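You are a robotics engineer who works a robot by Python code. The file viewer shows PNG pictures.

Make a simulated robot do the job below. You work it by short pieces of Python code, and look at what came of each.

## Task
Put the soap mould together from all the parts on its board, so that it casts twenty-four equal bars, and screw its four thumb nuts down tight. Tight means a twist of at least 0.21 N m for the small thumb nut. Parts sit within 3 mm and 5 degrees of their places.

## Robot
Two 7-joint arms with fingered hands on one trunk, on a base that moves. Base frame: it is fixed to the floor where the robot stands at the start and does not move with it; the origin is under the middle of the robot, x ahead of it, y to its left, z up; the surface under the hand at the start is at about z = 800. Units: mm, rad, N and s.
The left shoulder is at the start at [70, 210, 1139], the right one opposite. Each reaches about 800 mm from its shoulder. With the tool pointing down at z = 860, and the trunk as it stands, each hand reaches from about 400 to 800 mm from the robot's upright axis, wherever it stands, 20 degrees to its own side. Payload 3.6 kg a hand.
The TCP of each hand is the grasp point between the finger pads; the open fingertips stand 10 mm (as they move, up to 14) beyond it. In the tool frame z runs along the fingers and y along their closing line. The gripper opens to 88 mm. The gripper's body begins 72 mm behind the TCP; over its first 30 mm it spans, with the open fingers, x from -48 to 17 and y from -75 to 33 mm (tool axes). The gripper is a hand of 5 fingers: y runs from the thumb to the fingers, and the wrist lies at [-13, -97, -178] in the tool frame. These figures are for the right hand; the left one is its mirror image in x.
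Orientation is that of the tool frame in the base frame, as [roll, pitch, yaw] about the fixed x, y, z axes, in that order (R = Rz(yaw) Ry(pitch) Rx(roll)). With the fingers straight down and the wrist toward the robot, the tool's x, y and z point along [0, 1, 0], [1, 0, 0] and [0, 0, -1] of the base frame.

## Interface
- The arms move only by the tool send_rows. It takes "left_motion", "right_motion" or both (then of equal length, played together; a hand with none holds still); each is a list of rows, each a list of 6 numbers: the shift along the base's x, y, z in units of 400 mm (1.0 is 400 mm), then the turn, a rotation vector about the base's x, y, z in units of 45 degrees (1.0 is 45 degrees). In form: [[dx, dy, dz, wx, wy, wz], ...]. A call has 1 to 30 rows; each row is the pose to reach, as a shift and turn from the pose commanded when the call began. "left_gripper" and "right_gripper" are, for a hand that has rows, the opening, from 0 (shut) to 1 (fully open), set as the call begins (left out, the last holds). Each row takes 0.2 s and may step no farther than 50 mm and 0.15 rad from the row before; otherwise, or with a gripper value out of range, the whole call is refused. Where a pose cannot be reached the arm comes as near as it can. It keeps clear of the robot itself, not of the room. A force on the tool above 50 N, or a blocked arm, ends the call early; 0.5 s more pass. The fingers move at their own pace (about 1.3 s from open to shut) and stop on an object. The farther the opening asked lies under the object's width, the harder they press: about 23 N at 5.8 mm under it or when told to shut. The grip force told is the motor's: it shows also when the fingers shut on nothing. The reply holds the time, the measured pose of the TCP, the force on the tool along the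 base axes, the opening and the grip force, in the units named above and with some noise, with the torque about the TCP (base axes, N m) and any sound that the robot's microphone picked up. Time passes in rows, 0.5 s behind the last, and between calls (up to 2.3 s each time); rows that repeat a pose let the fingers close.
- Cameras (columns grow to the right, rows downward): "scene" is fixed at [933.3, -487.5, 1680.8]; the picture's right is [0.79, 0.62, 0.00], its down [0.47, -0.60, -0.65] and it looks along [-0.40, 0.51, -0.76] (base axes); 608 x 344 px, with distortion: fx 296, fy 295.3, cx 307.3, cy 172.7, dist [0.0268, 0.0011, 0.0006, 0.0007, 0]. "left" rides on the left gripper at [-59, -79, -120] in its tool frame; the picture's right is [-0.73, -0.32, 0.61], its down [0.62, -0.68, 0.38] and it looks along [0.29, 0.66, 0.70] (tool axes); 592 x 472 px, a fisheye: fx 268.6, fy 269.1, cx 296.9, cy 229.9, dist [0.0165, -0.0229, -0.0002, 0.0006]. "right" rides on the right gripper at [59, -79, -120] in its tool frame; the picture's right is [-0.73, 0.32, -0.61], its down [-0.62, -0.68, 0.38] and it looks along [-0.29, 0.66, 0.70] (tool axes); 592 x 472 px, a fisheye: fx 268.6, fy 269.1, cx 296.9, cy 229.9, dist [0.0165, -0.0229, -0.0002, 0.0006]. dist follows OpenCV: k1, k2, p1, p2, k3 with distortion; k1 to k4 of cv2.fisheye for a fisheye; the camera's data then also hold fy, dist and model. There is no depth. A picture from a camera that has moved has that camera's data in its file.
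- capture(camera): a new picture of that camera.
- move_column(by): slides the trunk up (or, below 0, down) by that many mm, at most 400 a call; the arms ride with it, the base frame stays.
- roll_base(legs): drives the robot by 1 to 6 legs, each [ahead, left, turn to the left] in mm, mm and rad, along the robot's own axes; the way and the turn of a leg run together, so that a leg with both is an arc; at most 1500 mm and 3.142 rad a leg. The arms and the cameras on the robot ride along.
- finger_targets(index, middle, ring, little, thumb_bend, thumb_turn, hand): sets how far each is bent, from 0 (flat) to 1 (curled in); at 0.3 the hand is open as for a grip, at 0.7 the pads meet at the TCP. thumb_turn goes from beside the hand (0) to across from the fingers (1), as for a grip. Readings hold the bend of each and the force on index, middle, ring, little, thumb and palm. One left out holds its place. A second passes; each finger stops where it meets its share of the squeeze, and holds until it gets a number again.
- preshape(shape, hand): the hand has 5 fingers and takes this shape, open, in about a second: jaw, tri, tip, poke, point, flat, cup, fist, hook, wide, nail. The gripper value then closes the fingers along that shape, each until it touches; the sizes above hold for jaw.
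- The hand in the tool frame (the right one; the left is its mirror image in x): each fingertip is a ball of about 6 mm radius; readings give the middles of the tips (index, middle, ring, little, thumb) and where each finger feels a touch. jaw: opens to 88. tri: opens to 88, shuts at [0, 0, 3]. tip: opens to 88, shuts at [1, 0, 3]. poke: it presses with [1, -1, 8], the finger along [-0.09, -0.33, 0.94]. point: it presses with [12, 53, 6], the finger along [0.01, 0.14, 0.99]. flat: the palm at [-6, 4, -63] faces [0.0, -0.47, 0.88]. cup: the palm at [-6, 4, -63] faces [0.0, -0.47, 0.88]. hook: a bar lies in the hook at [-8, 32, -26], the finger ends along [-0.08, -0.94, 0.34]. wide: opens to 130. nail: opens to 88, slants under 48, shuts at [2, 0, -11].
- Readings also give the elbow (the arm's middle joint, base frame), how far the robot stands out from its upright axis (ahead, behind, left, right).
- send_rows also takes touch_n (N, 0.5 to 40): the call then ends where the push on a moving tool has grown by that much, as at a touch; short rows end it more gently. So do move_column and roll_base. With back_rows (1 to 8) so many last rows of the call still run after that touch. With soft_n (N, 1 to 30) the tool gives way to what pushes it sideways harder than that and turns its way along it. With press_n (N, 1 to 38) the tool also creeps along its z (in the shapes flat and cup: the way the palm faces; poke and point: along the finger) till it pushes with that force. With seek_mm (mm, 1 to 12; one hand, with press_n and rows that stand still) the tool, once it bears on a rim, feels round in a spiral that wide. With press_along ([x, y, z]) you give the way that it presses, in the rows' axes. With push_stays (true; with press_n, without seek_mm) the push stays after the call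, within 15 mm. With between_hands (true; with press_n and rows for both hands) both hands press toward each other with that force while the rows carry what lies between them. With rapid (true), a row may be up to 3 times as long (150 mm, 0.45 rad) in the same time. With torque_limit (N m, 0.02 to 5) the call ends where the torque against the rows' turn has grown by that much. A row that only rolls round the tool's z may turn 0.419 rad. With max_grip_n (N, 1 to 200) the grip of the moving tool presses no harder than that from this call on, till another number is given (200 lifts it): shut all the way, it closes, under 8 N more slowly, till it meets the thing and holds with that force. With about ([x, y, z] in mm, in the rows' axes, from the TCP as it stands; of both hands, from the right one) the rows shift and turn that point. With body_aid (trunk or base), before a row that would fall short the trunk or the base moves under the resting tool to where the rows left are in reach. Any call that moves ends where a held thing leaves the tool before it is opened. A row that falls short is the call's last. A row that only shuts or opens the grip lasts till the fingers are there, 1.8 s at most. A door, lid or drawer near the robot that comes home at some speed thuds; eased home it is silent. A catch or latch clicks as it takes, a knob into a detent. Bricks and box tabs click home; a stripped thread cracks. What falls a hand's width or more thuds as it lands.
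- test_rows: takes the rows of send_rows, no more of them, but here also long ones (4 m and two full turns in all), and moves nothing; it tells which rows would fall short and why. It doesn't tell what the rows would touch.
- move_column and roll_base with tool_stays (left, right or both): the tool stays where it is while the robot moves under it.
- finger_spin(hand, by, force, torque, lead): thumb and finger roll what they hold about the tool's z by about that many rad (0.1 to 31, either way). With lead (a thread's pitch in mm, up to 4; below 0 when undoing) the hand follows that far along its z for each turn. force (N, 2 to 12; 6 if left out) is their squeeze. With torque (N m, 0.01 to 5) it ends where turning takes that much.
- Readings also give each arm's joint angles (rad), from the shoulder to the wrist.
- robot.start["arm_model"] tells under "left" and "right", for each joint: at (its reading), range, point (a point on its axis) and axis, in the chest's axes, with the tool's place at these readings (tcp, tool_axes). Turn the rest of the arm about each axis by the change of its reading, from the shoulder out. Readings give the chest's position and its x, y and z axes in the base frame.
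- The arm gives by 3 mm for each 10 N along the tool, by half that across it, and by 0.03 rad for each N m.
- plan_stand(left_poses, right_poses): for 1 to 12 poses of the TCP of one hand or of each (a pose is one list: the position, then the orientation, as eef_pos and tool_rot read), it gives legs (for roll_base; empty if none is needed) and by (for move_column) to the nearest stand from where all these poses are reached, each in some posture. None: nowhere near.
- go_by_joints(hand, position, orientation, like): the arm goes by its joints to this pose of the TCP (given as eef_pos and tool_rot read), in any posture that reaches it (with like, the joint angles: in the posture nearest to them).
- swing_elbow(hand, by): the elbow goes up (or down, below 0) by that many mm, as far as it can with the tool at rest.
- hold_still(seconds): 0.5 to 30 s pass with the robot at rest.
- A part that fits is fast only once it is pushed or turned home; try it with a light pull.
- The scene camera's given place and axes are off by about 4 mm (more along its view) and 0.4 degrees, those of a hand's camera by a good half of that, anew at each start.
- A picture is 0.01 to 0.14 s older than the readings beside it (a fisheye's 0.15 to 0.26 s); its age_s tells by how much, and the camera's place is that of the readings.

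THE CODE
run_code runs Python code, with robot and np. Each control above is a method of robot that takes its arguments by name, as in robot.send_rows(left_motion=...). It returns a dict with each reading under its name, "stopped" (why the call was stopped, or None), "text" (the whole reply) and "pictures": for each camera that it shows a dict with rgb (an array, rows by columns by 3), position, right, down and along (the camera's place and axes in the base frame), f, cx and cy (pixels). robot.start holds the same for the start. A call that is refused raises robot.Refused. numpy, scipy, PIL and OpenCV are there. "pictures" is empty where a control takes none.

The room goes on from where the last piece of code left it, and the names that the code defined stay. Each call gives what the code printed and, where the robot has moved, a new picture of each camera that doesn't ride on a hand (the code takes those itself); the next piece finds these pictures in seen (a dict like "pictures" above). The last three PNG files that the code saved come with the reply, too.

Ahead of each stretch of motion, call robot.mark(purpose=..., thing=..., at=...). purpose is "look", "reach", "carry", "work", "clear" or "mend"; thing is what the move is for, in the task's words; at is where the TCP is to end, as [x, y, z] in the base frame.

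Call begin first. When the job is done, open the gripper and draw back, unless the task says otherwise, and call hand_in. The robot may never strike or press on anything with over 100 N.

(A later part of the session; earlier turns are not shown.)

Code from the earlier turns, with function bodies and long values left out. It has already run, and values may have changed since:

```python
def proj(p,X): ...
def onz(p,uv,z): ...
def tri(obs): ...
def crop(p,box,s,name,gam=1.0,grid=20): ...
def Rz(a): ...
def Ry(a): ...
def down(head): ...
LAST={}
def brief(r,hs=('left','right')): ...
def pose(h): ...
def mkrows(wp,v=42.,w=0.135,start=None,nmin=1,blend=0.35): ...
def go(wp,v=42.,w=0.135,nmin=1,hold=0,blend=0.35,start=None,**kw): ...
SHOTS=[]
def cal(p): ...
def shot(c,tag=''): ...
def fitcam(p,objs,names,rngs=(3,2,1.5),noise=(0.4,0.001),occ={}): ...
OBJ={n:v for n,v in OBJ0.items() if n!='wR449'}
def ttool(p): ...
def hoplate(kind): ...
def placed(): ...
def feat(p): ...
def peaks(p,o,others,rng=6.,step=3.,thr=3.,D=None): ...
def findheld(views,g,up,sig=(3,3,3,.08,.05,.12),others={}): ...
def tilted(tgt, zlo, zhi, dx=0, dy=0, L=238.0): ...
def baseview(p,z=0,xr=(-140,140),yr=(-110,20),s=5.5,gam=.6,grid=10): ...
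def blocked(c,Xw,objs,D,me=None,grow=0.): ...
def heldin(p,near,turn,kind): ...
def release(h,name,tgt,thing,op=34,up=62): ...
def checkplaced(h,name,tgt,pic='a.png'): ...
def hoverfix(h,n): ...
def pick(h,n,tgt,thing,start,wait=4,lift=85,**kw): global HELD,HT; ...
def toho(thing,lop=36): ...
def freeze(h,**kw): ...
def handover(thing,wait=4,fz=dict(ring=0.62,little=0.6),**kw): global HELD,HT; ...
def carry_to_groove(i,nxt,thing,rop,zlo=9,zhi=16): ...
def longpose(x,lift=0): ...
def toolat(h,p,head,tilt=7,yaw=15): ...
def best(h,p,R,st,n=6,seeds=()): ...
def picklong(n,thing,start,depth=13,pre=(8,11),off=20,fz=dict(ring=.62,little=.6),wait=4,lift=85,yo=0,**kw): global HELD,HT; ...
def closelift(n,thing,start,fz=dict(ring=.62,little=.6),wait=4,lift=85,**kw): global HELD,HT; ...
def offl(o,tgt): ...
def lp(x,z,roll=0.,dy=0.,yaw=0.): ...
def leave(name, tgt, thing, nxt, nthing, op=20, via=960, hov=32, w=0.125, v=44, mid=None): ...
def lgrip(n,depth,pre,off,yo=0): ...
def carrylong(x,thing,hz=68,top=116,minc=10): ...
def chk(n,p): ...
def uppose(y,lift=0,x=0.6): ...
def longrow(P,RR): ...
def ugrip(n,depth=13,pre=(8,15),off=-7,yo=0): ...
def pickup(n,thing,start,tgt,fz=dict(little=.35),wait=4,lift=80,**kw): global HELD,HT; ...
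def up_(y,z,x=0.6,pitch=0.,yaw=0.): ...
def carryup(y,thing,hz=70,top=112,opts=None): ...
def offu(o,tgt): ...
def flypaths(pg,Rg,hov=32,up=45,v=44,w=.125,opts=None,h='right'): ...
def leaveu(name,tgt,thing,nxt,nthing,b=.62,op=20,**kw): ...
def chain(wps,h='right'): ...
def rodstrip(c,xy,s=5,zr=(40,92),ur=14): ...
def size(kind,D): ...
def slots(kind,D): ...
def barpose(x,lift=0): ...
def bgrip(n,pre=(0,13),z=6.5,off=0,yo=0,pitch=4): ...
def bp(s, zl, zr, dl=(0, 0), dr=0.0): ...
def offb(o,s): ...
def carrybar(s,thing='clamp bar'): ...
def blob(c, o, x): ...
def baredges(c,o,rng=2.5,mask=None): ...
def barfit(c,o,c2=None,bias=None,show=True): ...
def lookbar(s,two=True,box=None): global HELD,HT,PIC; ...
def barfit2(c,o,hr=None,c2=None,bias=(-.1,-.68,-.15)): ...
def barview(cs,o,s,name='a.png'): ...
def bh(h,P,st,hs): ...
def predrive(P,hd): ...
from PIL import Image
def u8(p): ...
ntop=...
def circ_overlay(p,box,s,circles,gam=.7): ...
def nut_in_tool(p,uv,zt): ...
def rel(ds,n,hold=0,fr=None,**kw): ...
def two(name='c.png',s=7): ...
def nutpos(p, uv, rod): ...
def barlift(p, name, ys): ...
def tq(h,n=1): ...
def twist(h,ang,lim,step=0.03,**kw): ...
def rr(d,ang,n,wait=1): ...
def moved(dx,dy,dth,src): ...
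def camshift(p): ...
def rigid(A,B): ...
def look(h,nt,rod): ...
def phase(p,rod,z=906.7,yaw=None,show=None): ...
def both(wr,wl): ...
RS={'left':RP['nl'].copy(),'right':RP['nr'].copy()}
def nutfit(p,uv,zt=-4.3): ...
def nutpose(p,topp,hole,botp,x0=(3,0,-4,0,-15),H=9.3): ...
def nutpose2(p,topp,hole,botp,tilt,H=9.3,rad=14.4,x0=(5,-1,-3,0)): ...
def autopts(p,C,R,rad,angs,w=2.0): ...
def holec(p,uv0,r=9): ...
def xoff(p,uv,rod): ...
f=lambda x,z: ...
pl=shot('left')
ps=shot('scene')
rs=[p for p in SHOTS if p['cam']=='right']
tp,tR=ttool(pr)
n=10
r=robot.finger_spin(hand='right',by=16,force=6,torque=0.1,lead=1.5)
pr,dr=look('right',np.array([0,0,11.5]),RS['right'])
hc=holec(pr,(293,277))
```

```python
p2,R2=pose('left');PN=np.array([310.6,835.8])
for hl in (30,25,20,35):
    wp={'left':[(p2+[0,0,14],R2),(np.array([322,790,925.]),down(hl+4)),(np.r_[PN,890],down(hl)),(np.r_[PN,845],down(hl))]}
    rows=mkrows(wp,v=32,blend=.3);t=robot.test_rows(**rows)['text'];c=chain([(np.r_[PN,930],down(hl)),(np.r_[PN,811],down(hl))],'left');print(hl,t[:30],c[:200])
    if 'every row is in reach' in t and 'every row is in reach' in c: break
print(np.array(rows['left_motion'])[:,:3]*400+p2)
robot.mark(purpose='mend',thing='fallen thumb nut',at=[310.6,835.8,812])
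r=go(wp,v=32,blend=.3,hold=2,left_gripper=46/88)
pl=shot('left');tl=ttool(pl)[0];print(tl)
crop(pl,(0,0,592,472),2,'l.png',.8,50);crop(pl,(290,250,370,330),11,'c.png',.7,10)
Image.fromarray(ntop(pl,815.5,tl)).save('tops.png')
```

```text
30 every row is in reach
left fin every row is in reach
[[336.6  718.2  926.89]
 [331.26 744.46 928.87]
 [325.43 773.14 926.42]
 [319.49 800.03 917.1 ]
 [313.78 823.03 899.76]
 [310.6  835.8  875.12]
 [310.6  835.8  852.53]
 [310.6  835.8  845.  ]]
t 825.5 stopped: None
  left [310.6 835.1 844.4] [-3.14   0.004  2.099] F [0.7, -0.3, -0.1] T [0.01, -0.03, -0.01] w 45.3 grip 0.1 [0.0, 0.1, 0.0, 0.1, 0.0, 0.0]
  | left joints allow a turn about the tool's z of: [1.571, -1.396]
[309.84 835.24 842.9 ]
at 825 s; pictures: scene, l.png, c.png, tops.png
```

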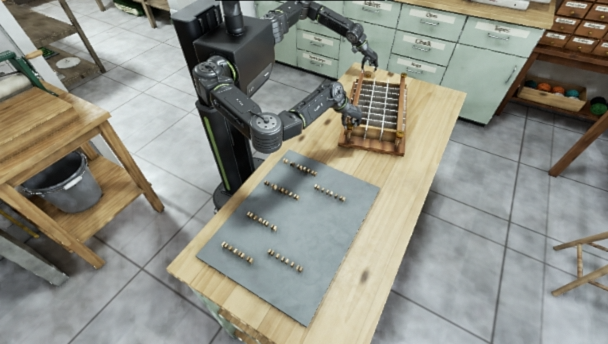

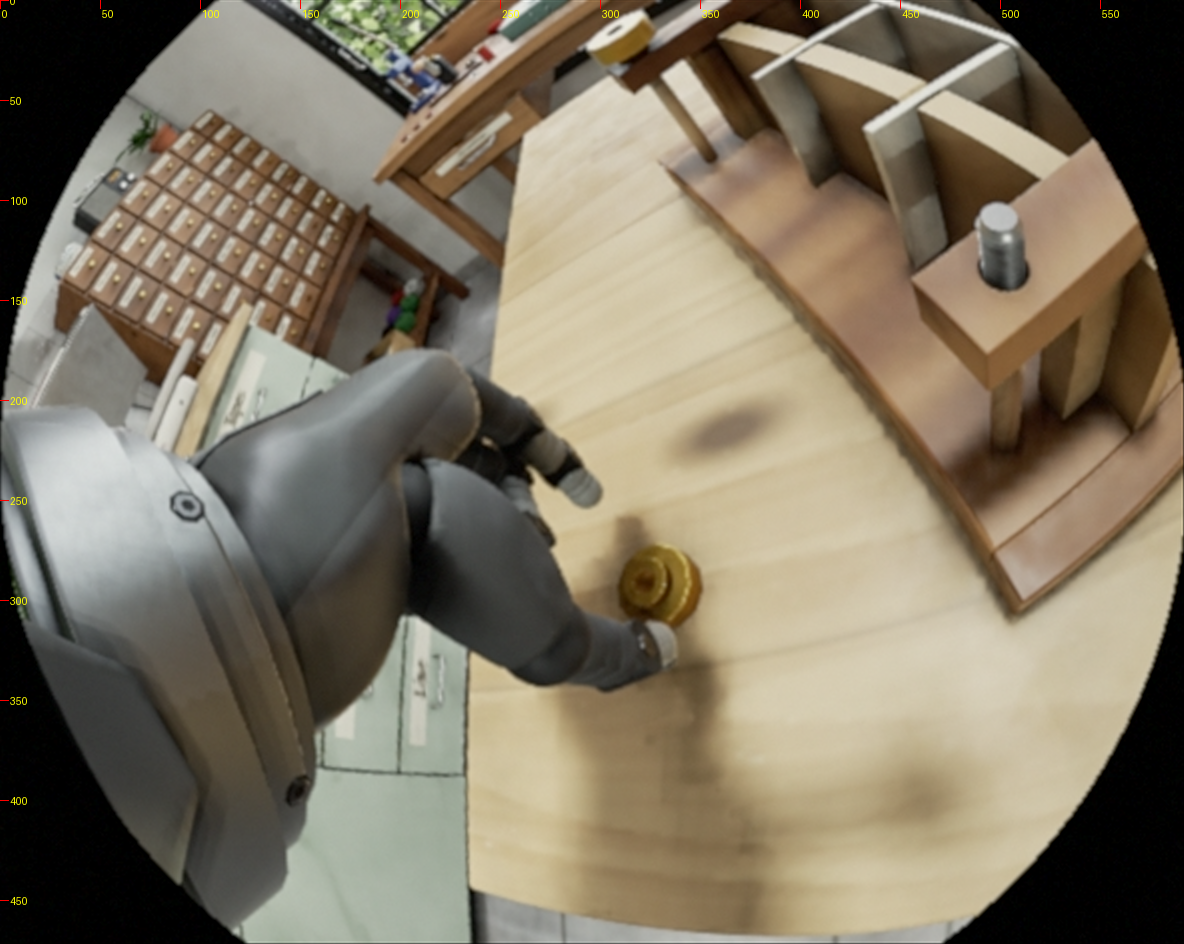

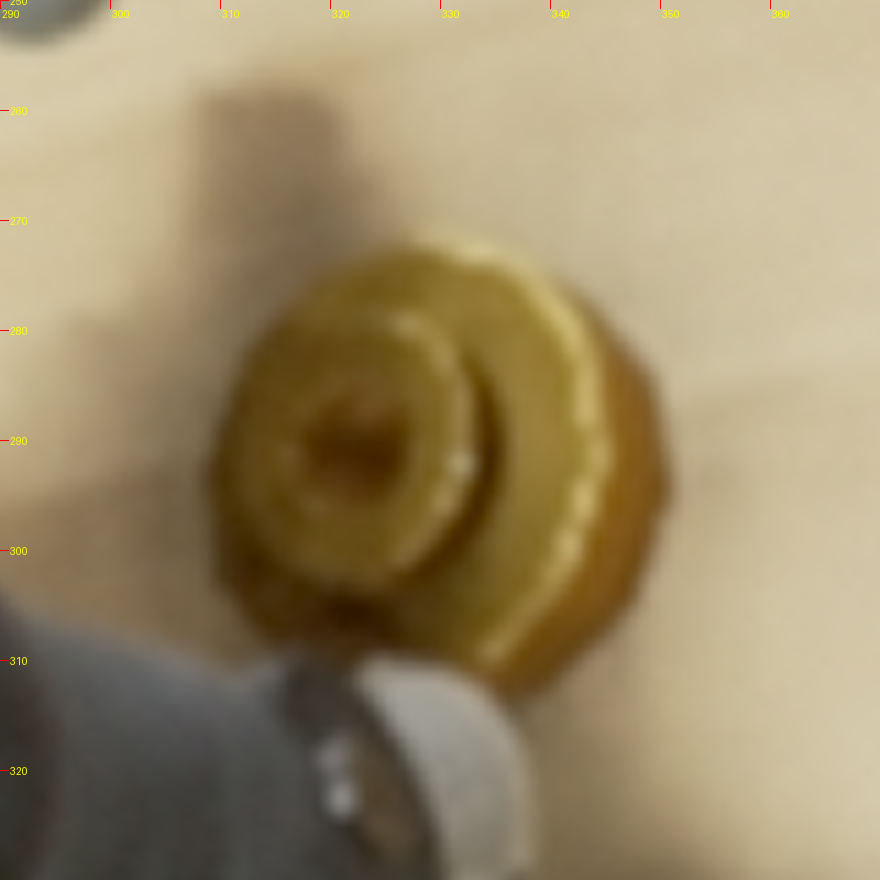

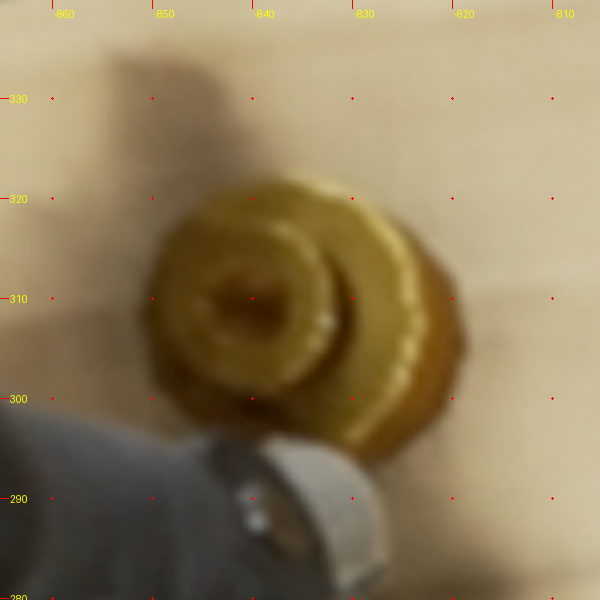

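```python
fitcam(pl,OBJ,placed(),noise=(1.5,.002));q=cal(pl);print(ttool(pl)[0])
for z in (814,816,818): print(z,onz(q,(322.3,290.8),z))
print('table edge',[onz(q,uv,800)[:2] for uv in ((235,443),(234,330),(247,180),(262,65),(400,463),(480,462))])
print(phase(pl,np.array([308.5,839.5,0]),z=809.8,yaw=0))
def lean(hd,a): return down(hd)@Ry(-a)
PN=onz(q,(322.3,290.8),816)[:2]
for hd in (-10,-20,-30,-40):
    print(hd,chain([(np.r_[PN,845],down(hd)),(np.r_[PN,830],lean(hd,32)),(np.r_[PN,809],lean(hd,32)),(np.r_[PN,825],lean(hd,20)),(np.r_[PN,825],lean(hd,-20)),(np.r_[PN,825],lean(hd,-52)),(np.r_[PN,815],lean(hd,-52))],'left').replace('\n',' '))
print(LAST['left_joint angles'],LAST['left_elbow'],LAST['left_fingertips'])
```

```text
cam [ 1.14  0.6   0.34  0.06 -0.14 -0.04] sd [0.23 0.16 0.18 0.05 0.08 0.06] n 340 mad 0.21
[309.69 834.92 842.  ]
814 [309.32 840.35 814.  ]
816 [308.79 839.06 816.  ]
818 [308.25 837.76 818.  ]
table edge [array([173.25, 925.32]), array([279.73, 943.03]), array([455.56, 966.23]), array([ 783.63, 1018.72]), array([196.88, 783.49]), array([198.09, 734.31])]
[ 0.73  0.31 14.89 26.34  5.24]
-10 left hand would fall short: row 3 (row 3: joint 5, 6 at its end (1 is at the shoulder); short by 11.0 mm and 0.0 rad; another posture of the arm reaches the last pose; with body_aid the robot looks for a place from which the rows are in reach)
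-20 left hand would fall short: row 2, 3, 4 (row 2: joint 5, 6 at its end (1 is at the shoulder); short by 3.0 mm and 0.122 rad; another posture of the arm reaches the last pose; with body_aid the robot looks for a place from which the rows are in reach)
-30 left hand would fall short: row 2, 3, 4 (row 2: joint 5, 6 at its end (1 is at the shoulder); short by 6.0 mm and 0.227 rad; another posture of the arm reaches the last pose; with body_aid the robot looks for a place from which the rows are in reach)
-40 left hand would fall short: row 2, 3, 4 (row 2: joint 6 at its end (1 is at the shoulder); short by 9.0 mm and 0.349 rad; another posture of the arm reaches the last pose; with body_aid the robot looks for a place from which the rows are in reach)
[1.712, 1.686, -1.991, 1.738, 1.19, -0.707, 0.529] [-52.9, 715.9, 1103.4] [[0.2, 29.5, 2.2], [7.0, -2.9, -40.1], [20.5, -5.9, -46.2], [30.1, -6.8, -52.6], [0.3, -28.8, 3.6]]
at 825 s; pictures: scene
```

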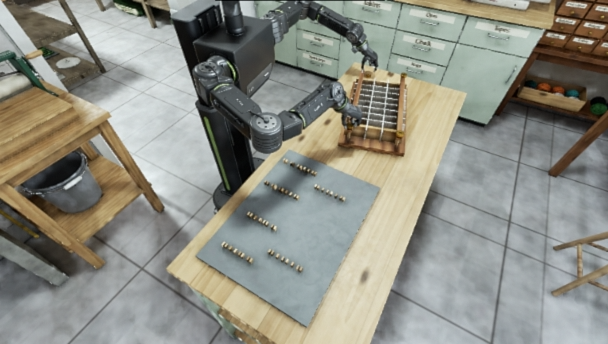

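```python
for hd in (13,43):
  for a in (30,35,40):
    print(hd,a,chain([(np.r_[PN,835],lean(hd,a)),(np.r_[PN,809],lean(hd,a))],'left').replace('\n',' ')[:140])
for hd2 in (-15,-25,-35):
  for a in (-50,-55,-60):
    print(hd2,a,chain([(np.r_[PN,835],lean(13,33)),(np.r_[PN,809],lean(13,33)),(np.r_[PN,825],lean(10,20)),(np.r_[PN,825],lean(hd2,-10)),(np.r_[PN,825],lean(hd2,a)),(np.r_[PN,815],lean(hd2,a))],'left').replace('\n',' ')[:140])
# shape of the hand near the tips, from the scene camera and the other hand's camera
ps=shot('scene');crop(ps,(335,25,400,90),14,'s.png',.8,10)
crop(pl,(180,170,350,350),5.5,'c.png',.6,20)
```

```text
13 30 every row is in reach
13 35 every row is in reach
13 40 every row is in reach
43 30 every row is in reach
43 35 every row is in reach
43 40 every row is in reach
-15 -50 every row is in reach
-15 -55 every row is in reach
-15 -60 every row is in reach
-25 -50 every row is in reach
-25 -55 every row is in reach
-25 -60 every row is in reach
-35 -50 every row is in reach
-35 -55 every row is in reach
-35 -60 every row is in reach
at 825 s; pictures: scene, s.png, c.png
```

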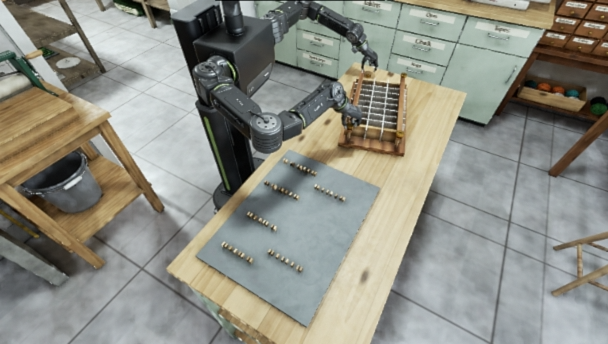

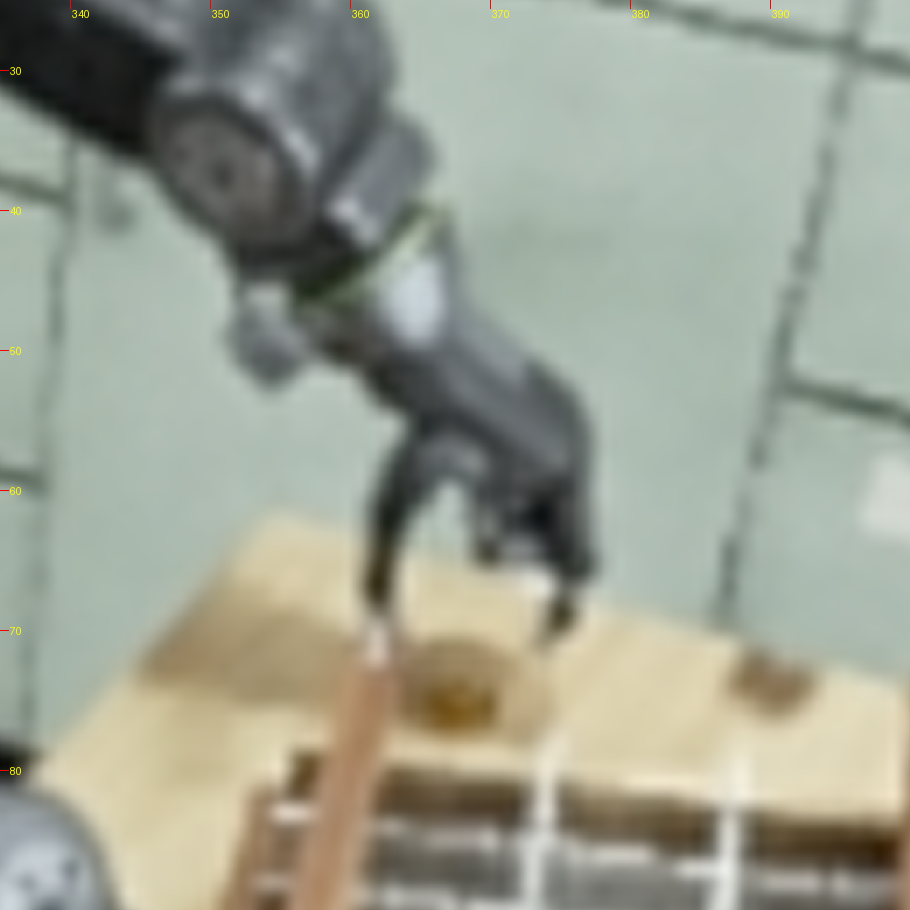

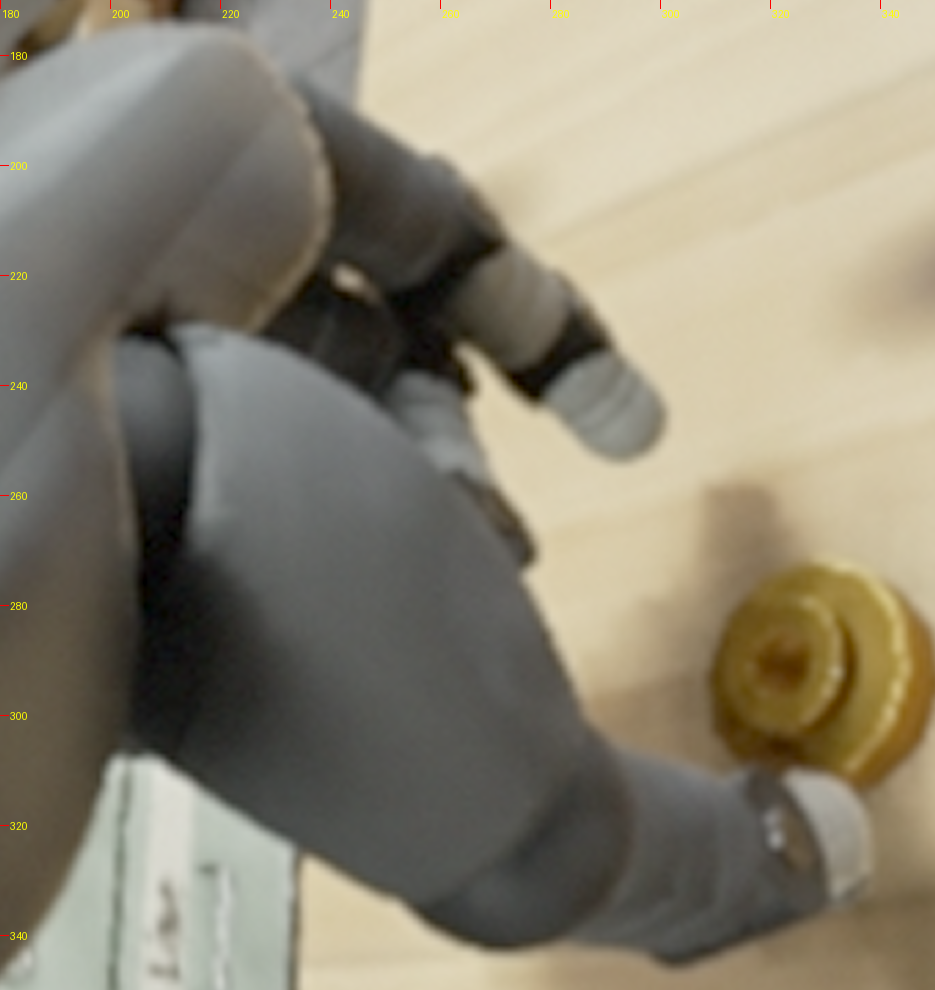

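```python
PIN=np.array([0,-0.3,2.8])
RA=lean(13,38);e=np.r_[(ttool(pl)[0]-pl['tp'])[:2],0]
wp={'left':[(np.r_[PN,832]-RA@PIN-e,RA),(np.r_[PN,824]-RA@PIN-e,RA)]}
rows=mkrows(wp,v=15);t=robot.test_rows(**rows)['text'];assert 'every row is in reach' in t,t[:200]
r=go(wp,v=15,hold=2)
pl=shot('left');fitcam(pl,OBJ,placed(),noise=(1.5,.002));tp,tR=ttool(pl);print('pinch',tp+tR@PIN,'nut',PN,r['left_fingertips'])
crop(pl,(0,0,592,472),2,'l.png',.8,50);crop(pl,(260,240,360,340),9,'c.png',.7,10)
Image.fromarray(np.hstack([ntop(pl,816,PN),ntop(pl,810,PN)])).save('tops.png')
```

```text
t 827.6 stopped: None
  left [308.2 840.6 825.9] [3.137 0.663 1.789] F [0.2, -0.4, -0.4] T [0.01, 0.0, 0.0] w 45.3 grip 0.1 [0.0, 0.0, 0.0, 0.0, 0.1, 0.1]
  | left joints allow a turn about the tool's z of: [0.175, -1.745]
cam [ 1.35 -0.96 -0.77  0.14 -0.33  0.29] sd [0.2  0.13 0.21 0.03 0.03 0.03] n 1652 mad 0.41
pinch [308.93 839.8  823.48] nut [308.79 839.06] [[0.2, 29.5, 2.2], [7.0, -2.9, -40.1], [20.5, -5.9, -46.2], [30.1, -6.8, -52.6], [-0.5, -29.7, 2.9]]
at 828 s; pictures: scene, l.png, c.png, tops.png
```

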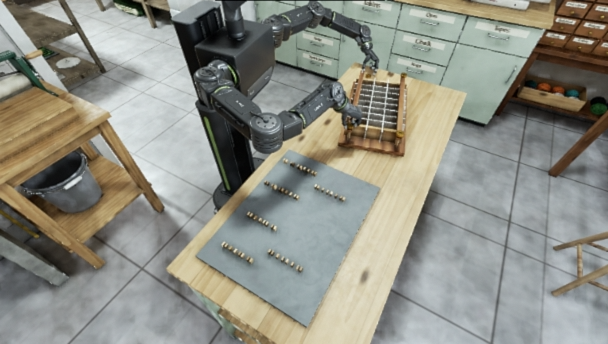

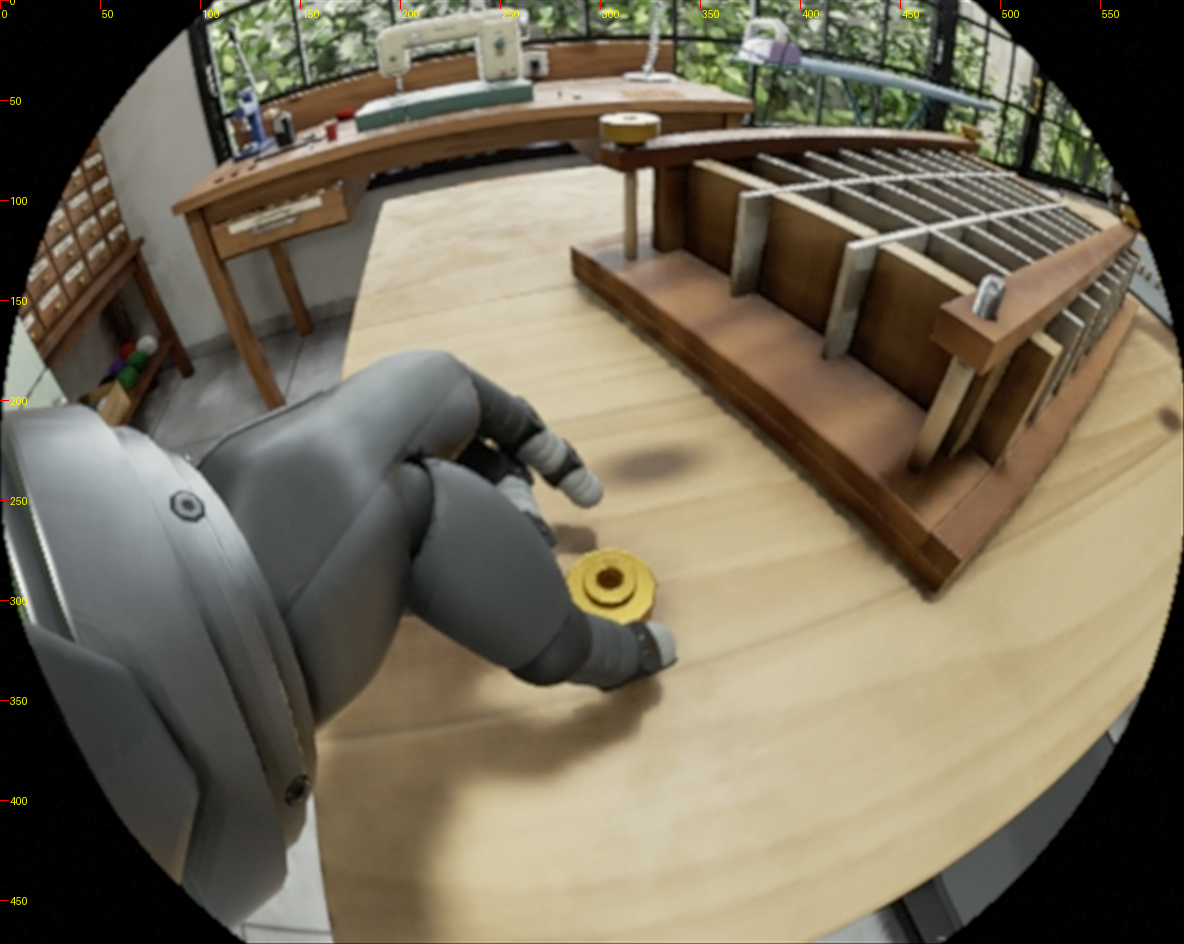

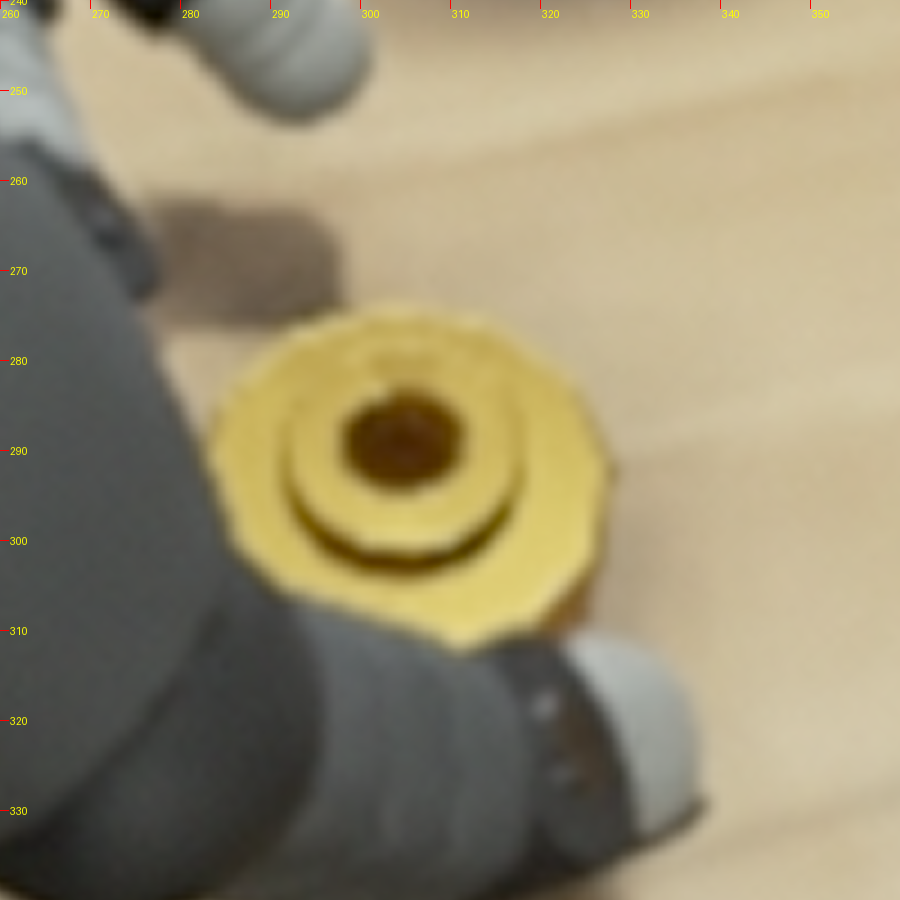

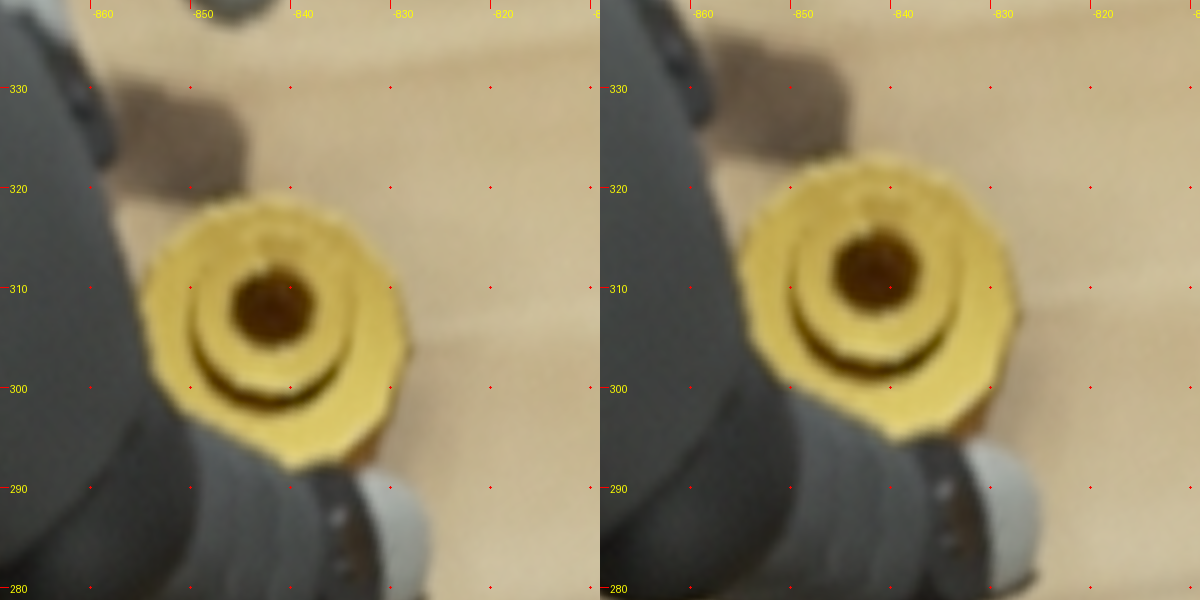

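```python
lsn=[p for p in SHOTS if p['cam']=='left']
P3,e3=tri([(cal(lsn[-2]),(322.3,290.8)),(cal(pl),(304.8,289.0))]);print(P3,e3)
q=cal(pl);print([proj(q,tp+tR@np.array(v)) for v in ((0,29.5,2.5),(0,-29.3,2.8))])
PN=P3[:2];d=np.r_[PN-(tp+tR@PIN)[:2],-11];print(d)
r=rel({'left':d},3,hold=1)
pl=shot('left');fitcam(pl,OBJ,placed(),noise=(1.5,.002));tp,tR=ttool(pl);print('pinch',tp+tR@PIN,'nut',PN)
hc=holec(pl,(298,281));N=onz(cal(pl),hc[0],P3[2]);print(hc,N)
d=np.r_[(N-(tp+tR@PIN))[:2],-12];print(d)
assert np.abs(d[:2]).max()<3
n=12;r=rel({'left':d},n,fr=[min(1,(i+1)/2) for i in range(n)],touch_n=2.5);print(r.get('left_touch'))
pl=shot('left');fitcam(pl,OBJ,placed(),noise=(1.5,.002));tp,tR=ttool(pl);print('pinch',tp+tR@PIN,'nut',PN)
crop(pl,(250,225,350,345),8,'c.png',.7,10)
Image.fromarray(np.hstack([ntop(pl,P3[2],PN),ntop(pl,P3[2]-5,PN)])).save('tops.png')
```

```text
[309.92 841.5  812.44] [array([-0.15, -0.25]), array([0.16, 0.28])]
[array([291.71, 244.52]), array([326.25, 323.01])]
[  0.99   1.7  -11.  ]
t 828.8 stopped: None
  left [310.1 843.6 814.9] [3.136 0.661 1.79 ] F [-0.1, -0.6, 0.4] T [0.0, 0.01, 0.02] w 45.3 grip 0.0 [0.0, 0.1, 0.0, 0.1, 0.0, 0.0]
  | left joints allow a turn about the tool's z of: [0.175, -1.745]
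cam [ 1.19  0.12 -0.25  0.1  -0.28  0.2 ] sd [0.2  0.12 0.2  0.03 0.04 0.03] n 1597 mad 0.40
pinch [309.67 841.65 811.63] nut [309.92 841.5 ]
(array([306.93, 279.19]), np.float64(12.335097471892537), np.float32(105.0346)) [310.33 842.02 812.44]
[  0.66   0.36 -12.  ]
t 831.1 stopped: stopped in row 9 (left hand): the force on the tool changed by as much as was asked; the commanded pose now lies on the row's line, as far along as the tool got
  left [310.5 842.6 809.1] [3.138 0.661 1.792] F [-1.2, 0.1, 0.6] T [0.0, 0.08, 0.04] w 45.7 grip 0.1 [0.1, 0.1, 0.0, 0.1, 1.5, 0.0]
  | left joints allow a turn about the tool's z of: [0.175, -1.745]
  | stopped in row 9 (left hand): the force on the tool changed by as much as was asked; the commanded pose now lies on the row's line, as far along as the tool got
[None, None, None, None, [4.2, -31.6, 10.4]]
cam [ 0.66  1.33  3.28  0.14  0.33 -0.24] sd [0.22 0.16 0.2  0.03 0.04 0.03] n 1441 mad 0.47
pinch [314.62 840.38 804.21] nut [309.92 841.5 ]
at 831 s; pictures: scene, c.png, tops.png
```

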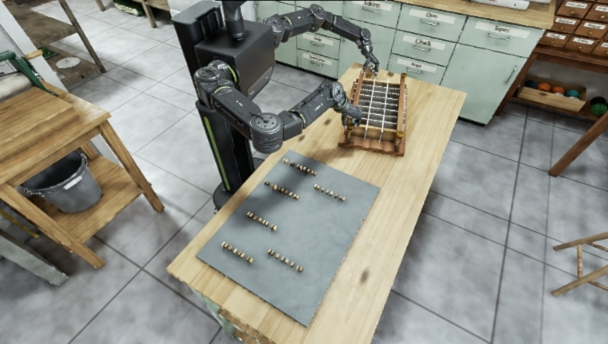

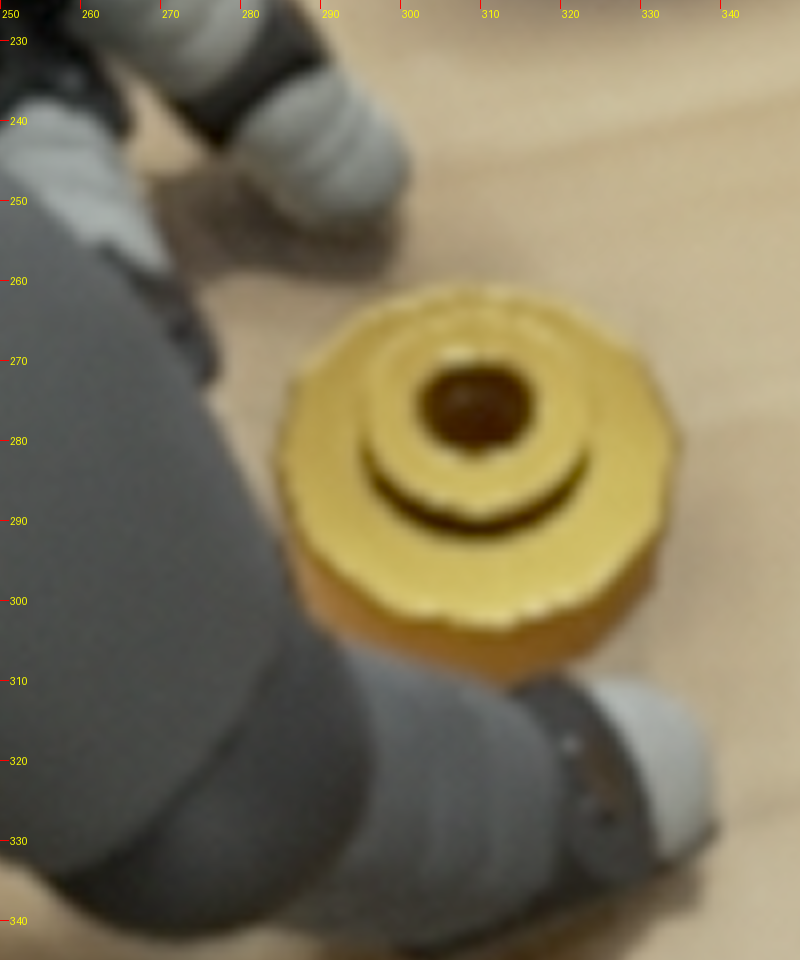

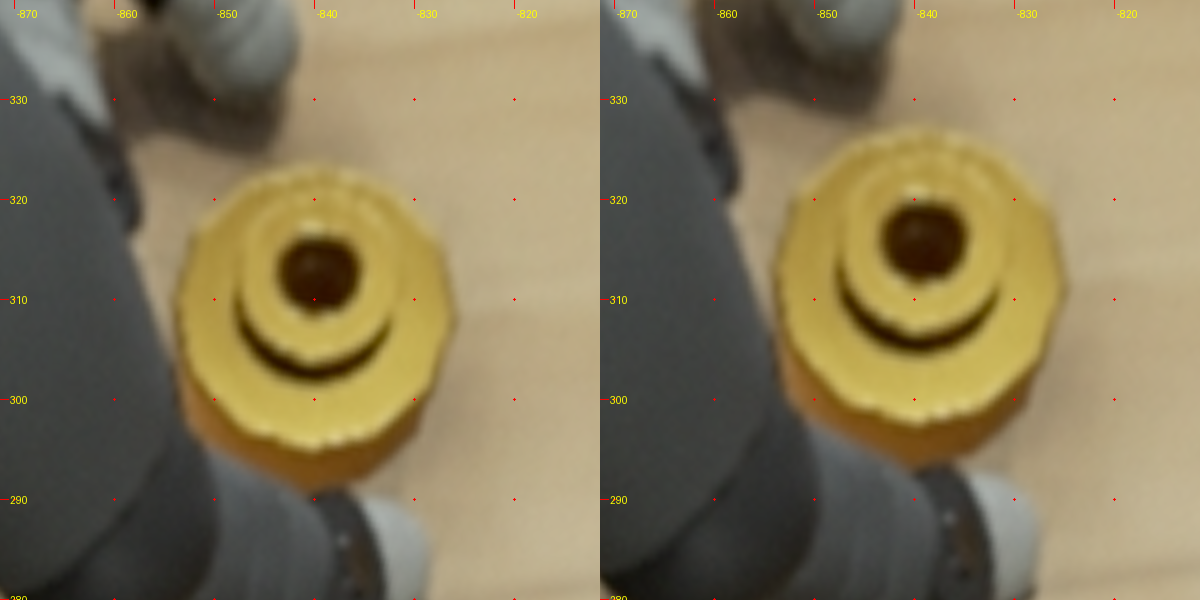

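```python
r=rel({'left':np.array([0.1,-0.6,0.1])},1,left_gripper=0,max_grip_n=11,hold=7);print(r.get('left_touch'),r['left_fingertips'])
pl=shot('left');pl['dn']=lsn[-1].get('dn',np.zeros(6))*0;tp,tR=ttool(pl)
crop(pl,(260,235,350,325),10,'c.png',.7,10)
hc=holec(pl,(309,276));pin=tp+tR@PIN;N=onz(cal(pl),hc[0],pin[2]+7.5);print(hc,'nut-pinch along,u',Rz(13).T@(N-pin))
```

```text
t 834.2 stopped: None
  left [311.8 842.1 810.2] [3.139 0.662 1.791] F [0.6, -1.1, 2.1] T [0.0, -0.04, 0.01] w 24.3 grip 5.3 [6.4, 0.0, 0.1, 0.1, 6.0, 0.1]
  | left joints allow a turn about the tool's z of: [0.175, -1.745]
[[0.7, 12.6, 4.4], None, None, None, [-1.2, -17.3, 4.7]] [[0.4, 16.3, 3.3], [6.8, -1.9, -48.7], [21.2, -4.7, -53.6], [31.6, -5.5, -59.1], [-0.9, -19.8, 1.5]]
(array([306.56, 275.7 ]), np.float64(14.240873736894287), np.float32(122.10297)) nut-pinch along,u [-1.08  1.07  7.5 ]
at 834 s; pictures: scene, c.png
```

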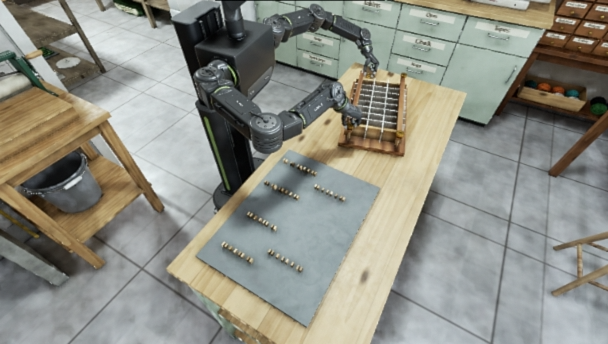

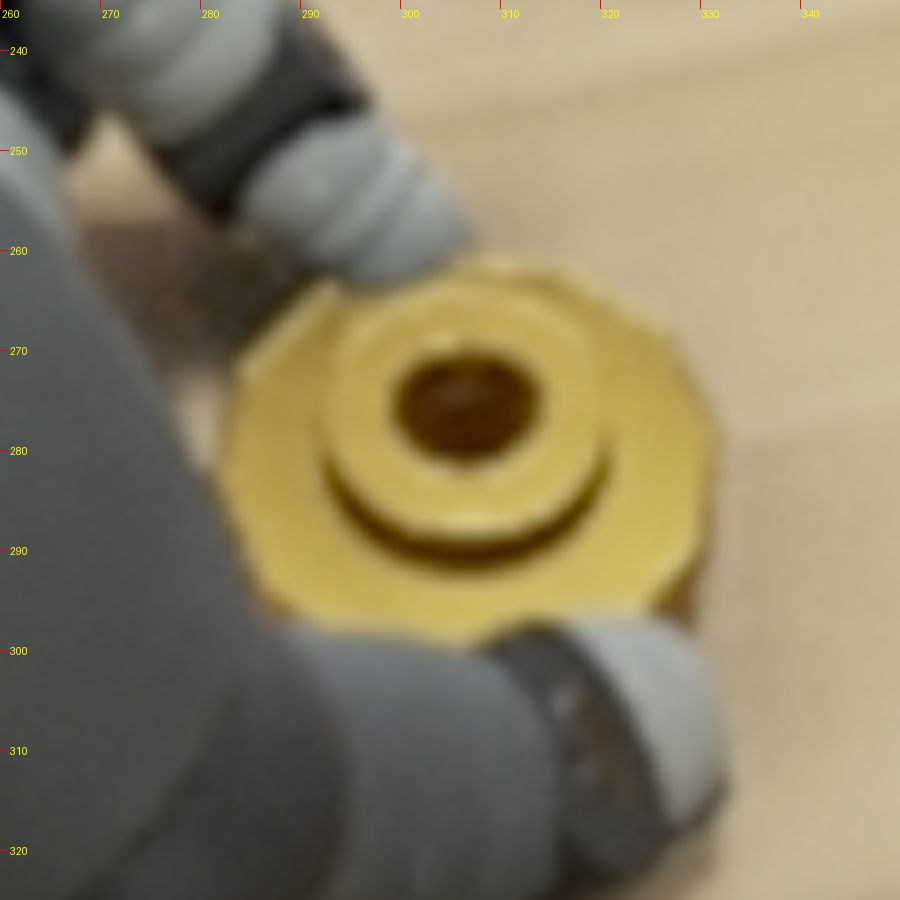

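```python
p2,R2=pose('left');pin0=p2+R2@PIN;print(pin0);TBL=798.6
PP=pin0[:2]+[-3,14]
seq=[(pin0[:2],TBL+22,13,38),(pin0[:2]*.6+PP*.4,TBL+26,2,16),(PP,TBL+26,-14,-8),(PP,TBL+25,-24,-34),(PP,TBL+22,-26,-57)]
wl=[(np.r_[xy,z]-lean(h_,a)@PIN,lean(h_,a)) for xy,z,h_,a in seq]
HULL=np.array([(x,y,z) for x in (-20,48) for y,z in ((55,-20),(50,-50),(33,-72),(33,-102),(-20,-150),(-57,-60),(-50,-178),(-145,-178))]+[(x,y,z) for x in (-80,-40) for y in (-100,-60) for z in (-135,-105)])
B=OBJ['base']
for P,R in wl+[(wl[-1][0]+Rz(-26)@[0,-8,-8],wl[-1][1])]:
    X=P+HULL@R.T;M=(X-B['p'])@B['R'];m=(M[:,0]>-150)&(X[:,2]<925);print('lowest',round(X[:,2].min()-TBL),'nearest y_m',round(M[m,1].min()))
rows=mkrows({'left':wl},v=14,w=.11);t=robot.test_rows(**rows)['text'];print(len(rows['left_motion']),t[:100]);assert 'every row is in reach' in t
print(np.array(rows['left_motion'])[:5]*[400,400,400,45,45,45])
```

```text
[311.89 840.36 807.99]
lowest 10 nearest y_m 314
lowest 35 nearest y_m 300
lowest 46 nearest y_m 289
lowest 33 nearest y_m 266
lowest 14 nearest y_m 252
lowest 6 nearest y_m 247
19 every row is in reach
left fingertips at the last pose, as now bent (base frame): [[323.0, 848.0, 81
[[-0.    0.    4.63 -0.03  0.04  0.11]
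 [-0.13  0.69 13.27  3.14  0.52 -1.31]
 [-0.34  1.87 14.41  8.71  1.24 -4.07]
 [-0.55  3.05 15.55 14.28  1.96 -6.84]
 [-0.8   4.31 16.48 19.82  2.4  -9.69]]
at 834 s; pictures: scene
```

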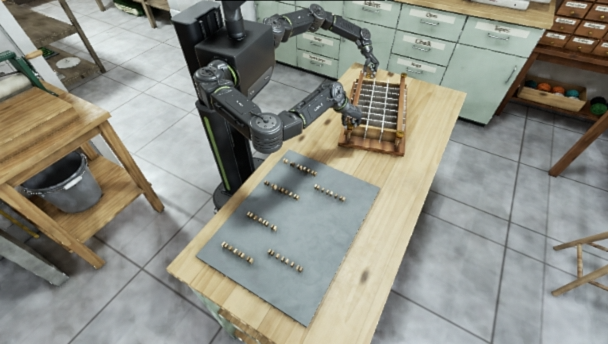

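```python
r=go({'left':wl},v=14,w=.11,hold=1);print(r.get('left_touch'),r['left_fingertips'])
pl=shot('left');tp,tR=ttool(pl);print(tp+tR@PIN)
crop(pl,(260,235,350,325),10,'c.png',.7,10);crop(pl,(0,0,592,472),2,'l.png',.8,50)
```

```text
t 838.5 stopped: None
  left [307.4 852.8 820.5] [-3.139 -0.989  1.112] F [0.8, 0.2, 0.7] T [-0.02, 0.03, -0.03] w 22.5 grip 11.1 [9.1, 0.1, 0.0, 0.0, 9.1, 0.0]
  | left joints allow a turn about the tool's z of: [0.175, 0.0]
[[-0.3, 12.3, 3.5], None, None, None, [-1.2, -15.5, 2.8]] [[-0.5, 15.2, 3.0], [6.8, -1.9, -48.7], [21.2, -3.7, -54.6], [31.6, -5.5, -59.1], [-0.9, -19.8, 1.5]]
[308.06 856.35 817.54]
at 838 s; pictures: scene, c.png, l.png
```

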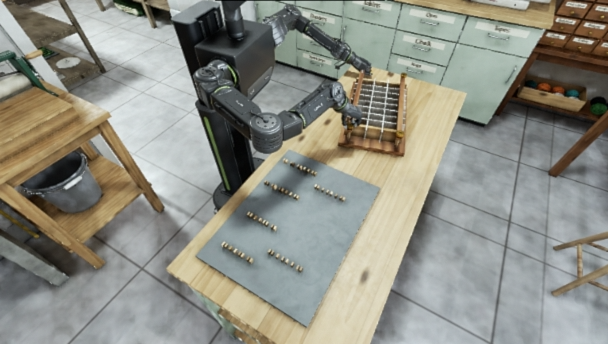

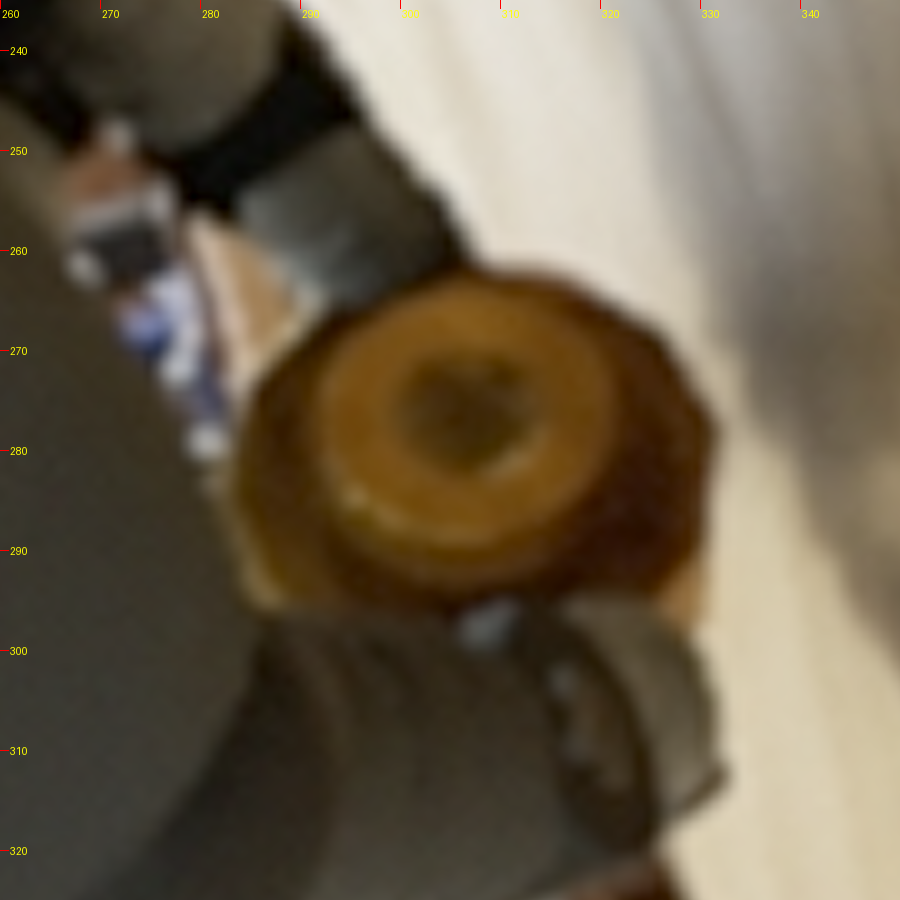

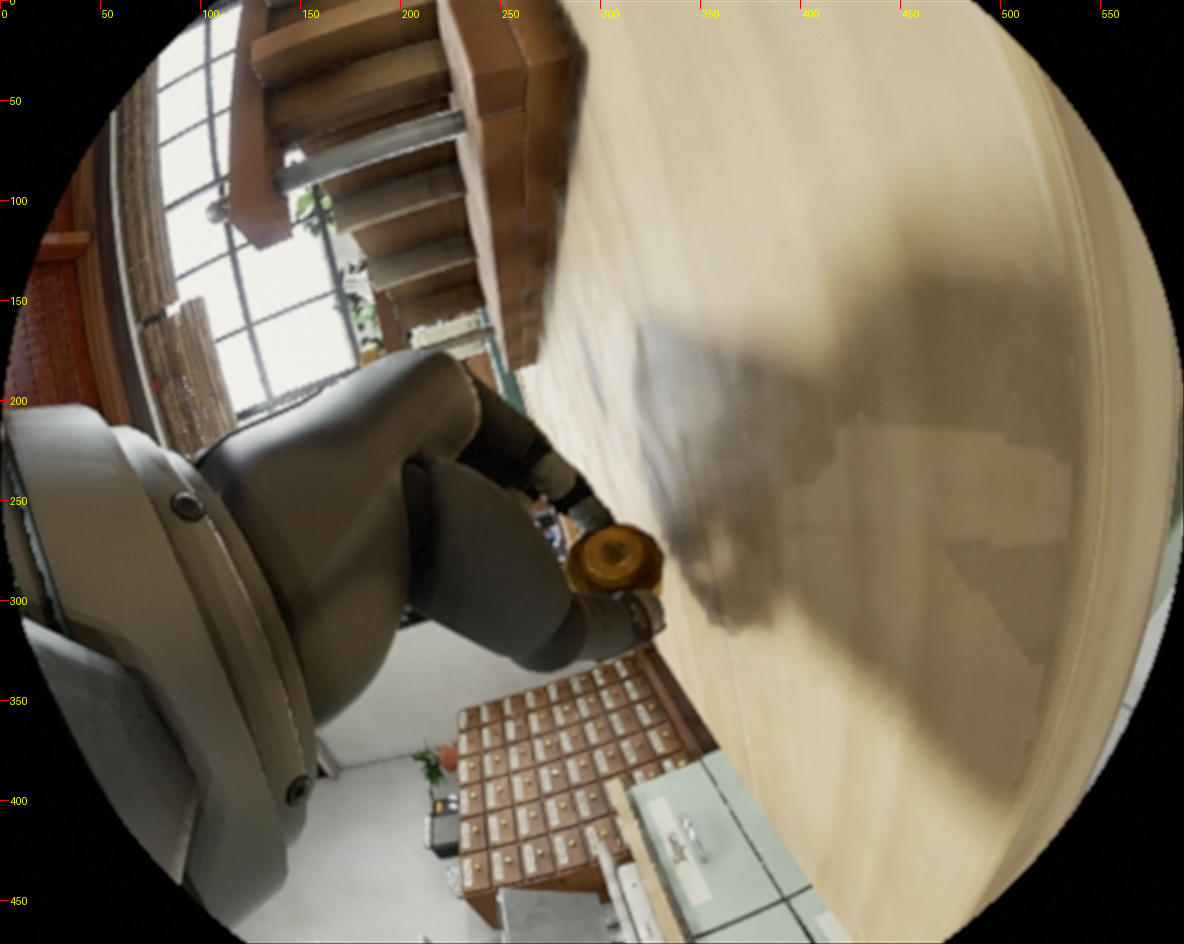

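```python
pl0=pl
r=rel({'left':np.array([0,0,-10.])},10,touch_n=2.5,max_grip_n=7);print(r.get('left_touch'))
pl1=shot('left')
assert r['stopped'] and 'force' in r['stopped']
U=Rz(-26)@np.array([0,1.,0])
r=rel({'left':-6*U+[0,0,-1.2]},6,fr=[(i+1)/6 for i in range(6)],touch_n=6,hold=1);print(r.get('left_touch'),r['left_fingertips'])
pl=shot('left')
Image.fromarray(np.hstack([np.array(crop(p,(270,245,345,325),6.5,None,.6,10)) for p in (pl0,pl1,pl)])).save('c.png')
```

```text
t 840.9 stopped: stopped in row 10 (left hand): the force on the tool changed by as much as was asked; the commanded pose now lies on the row's line, as far along as the tool got
  left [306.8 853.4 814.4] [ 3.134 -0.998  1.12 ] F [-1.0, 0.8, 0.3] T [-0.03, -0.02, -0.01] w 23.2 grip 6.8 [6.2, 0.0, 0.1, 0.0, 6.4, 0.1]
  | left joints allow a turn about the tool's z of: [0.175, 0.0]
  | stopped in row 10 (left hand): the force on the tool changed by as much as was asked; the commanded pose now lies on the row's line, as far along as the tool got
[[-0.6, 12.6, 2.8], None, None, None, [-0.6, -16.2, 4.0]]
t 842.6 stopped: None
  left [303.8 847.9 814. ] [ 3.136 -0.999  1.118] F [0.9, 0.5, 1.6] T [0.06, -0.01, 0.0] w 22.7 grip 7.1 [6.4, 0.0, 0.0, 0.0, 6.3, 0.0]
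  | left joints allow a turn about the tool's z of: [0.175, 0.0]
[[-0.1, 11.3, 3.1], None, None, None, [-0.7, -16.2, 2.8]] [[-0.5, 15.2, 3.0], [6.8, -1.9, -48.7], [21.2, -3.7, -54.6], [31.6, -5.5, -59.1], [-0.9, -20.3, 3.0]]
at 843 s; pictures: scene, c.png
```

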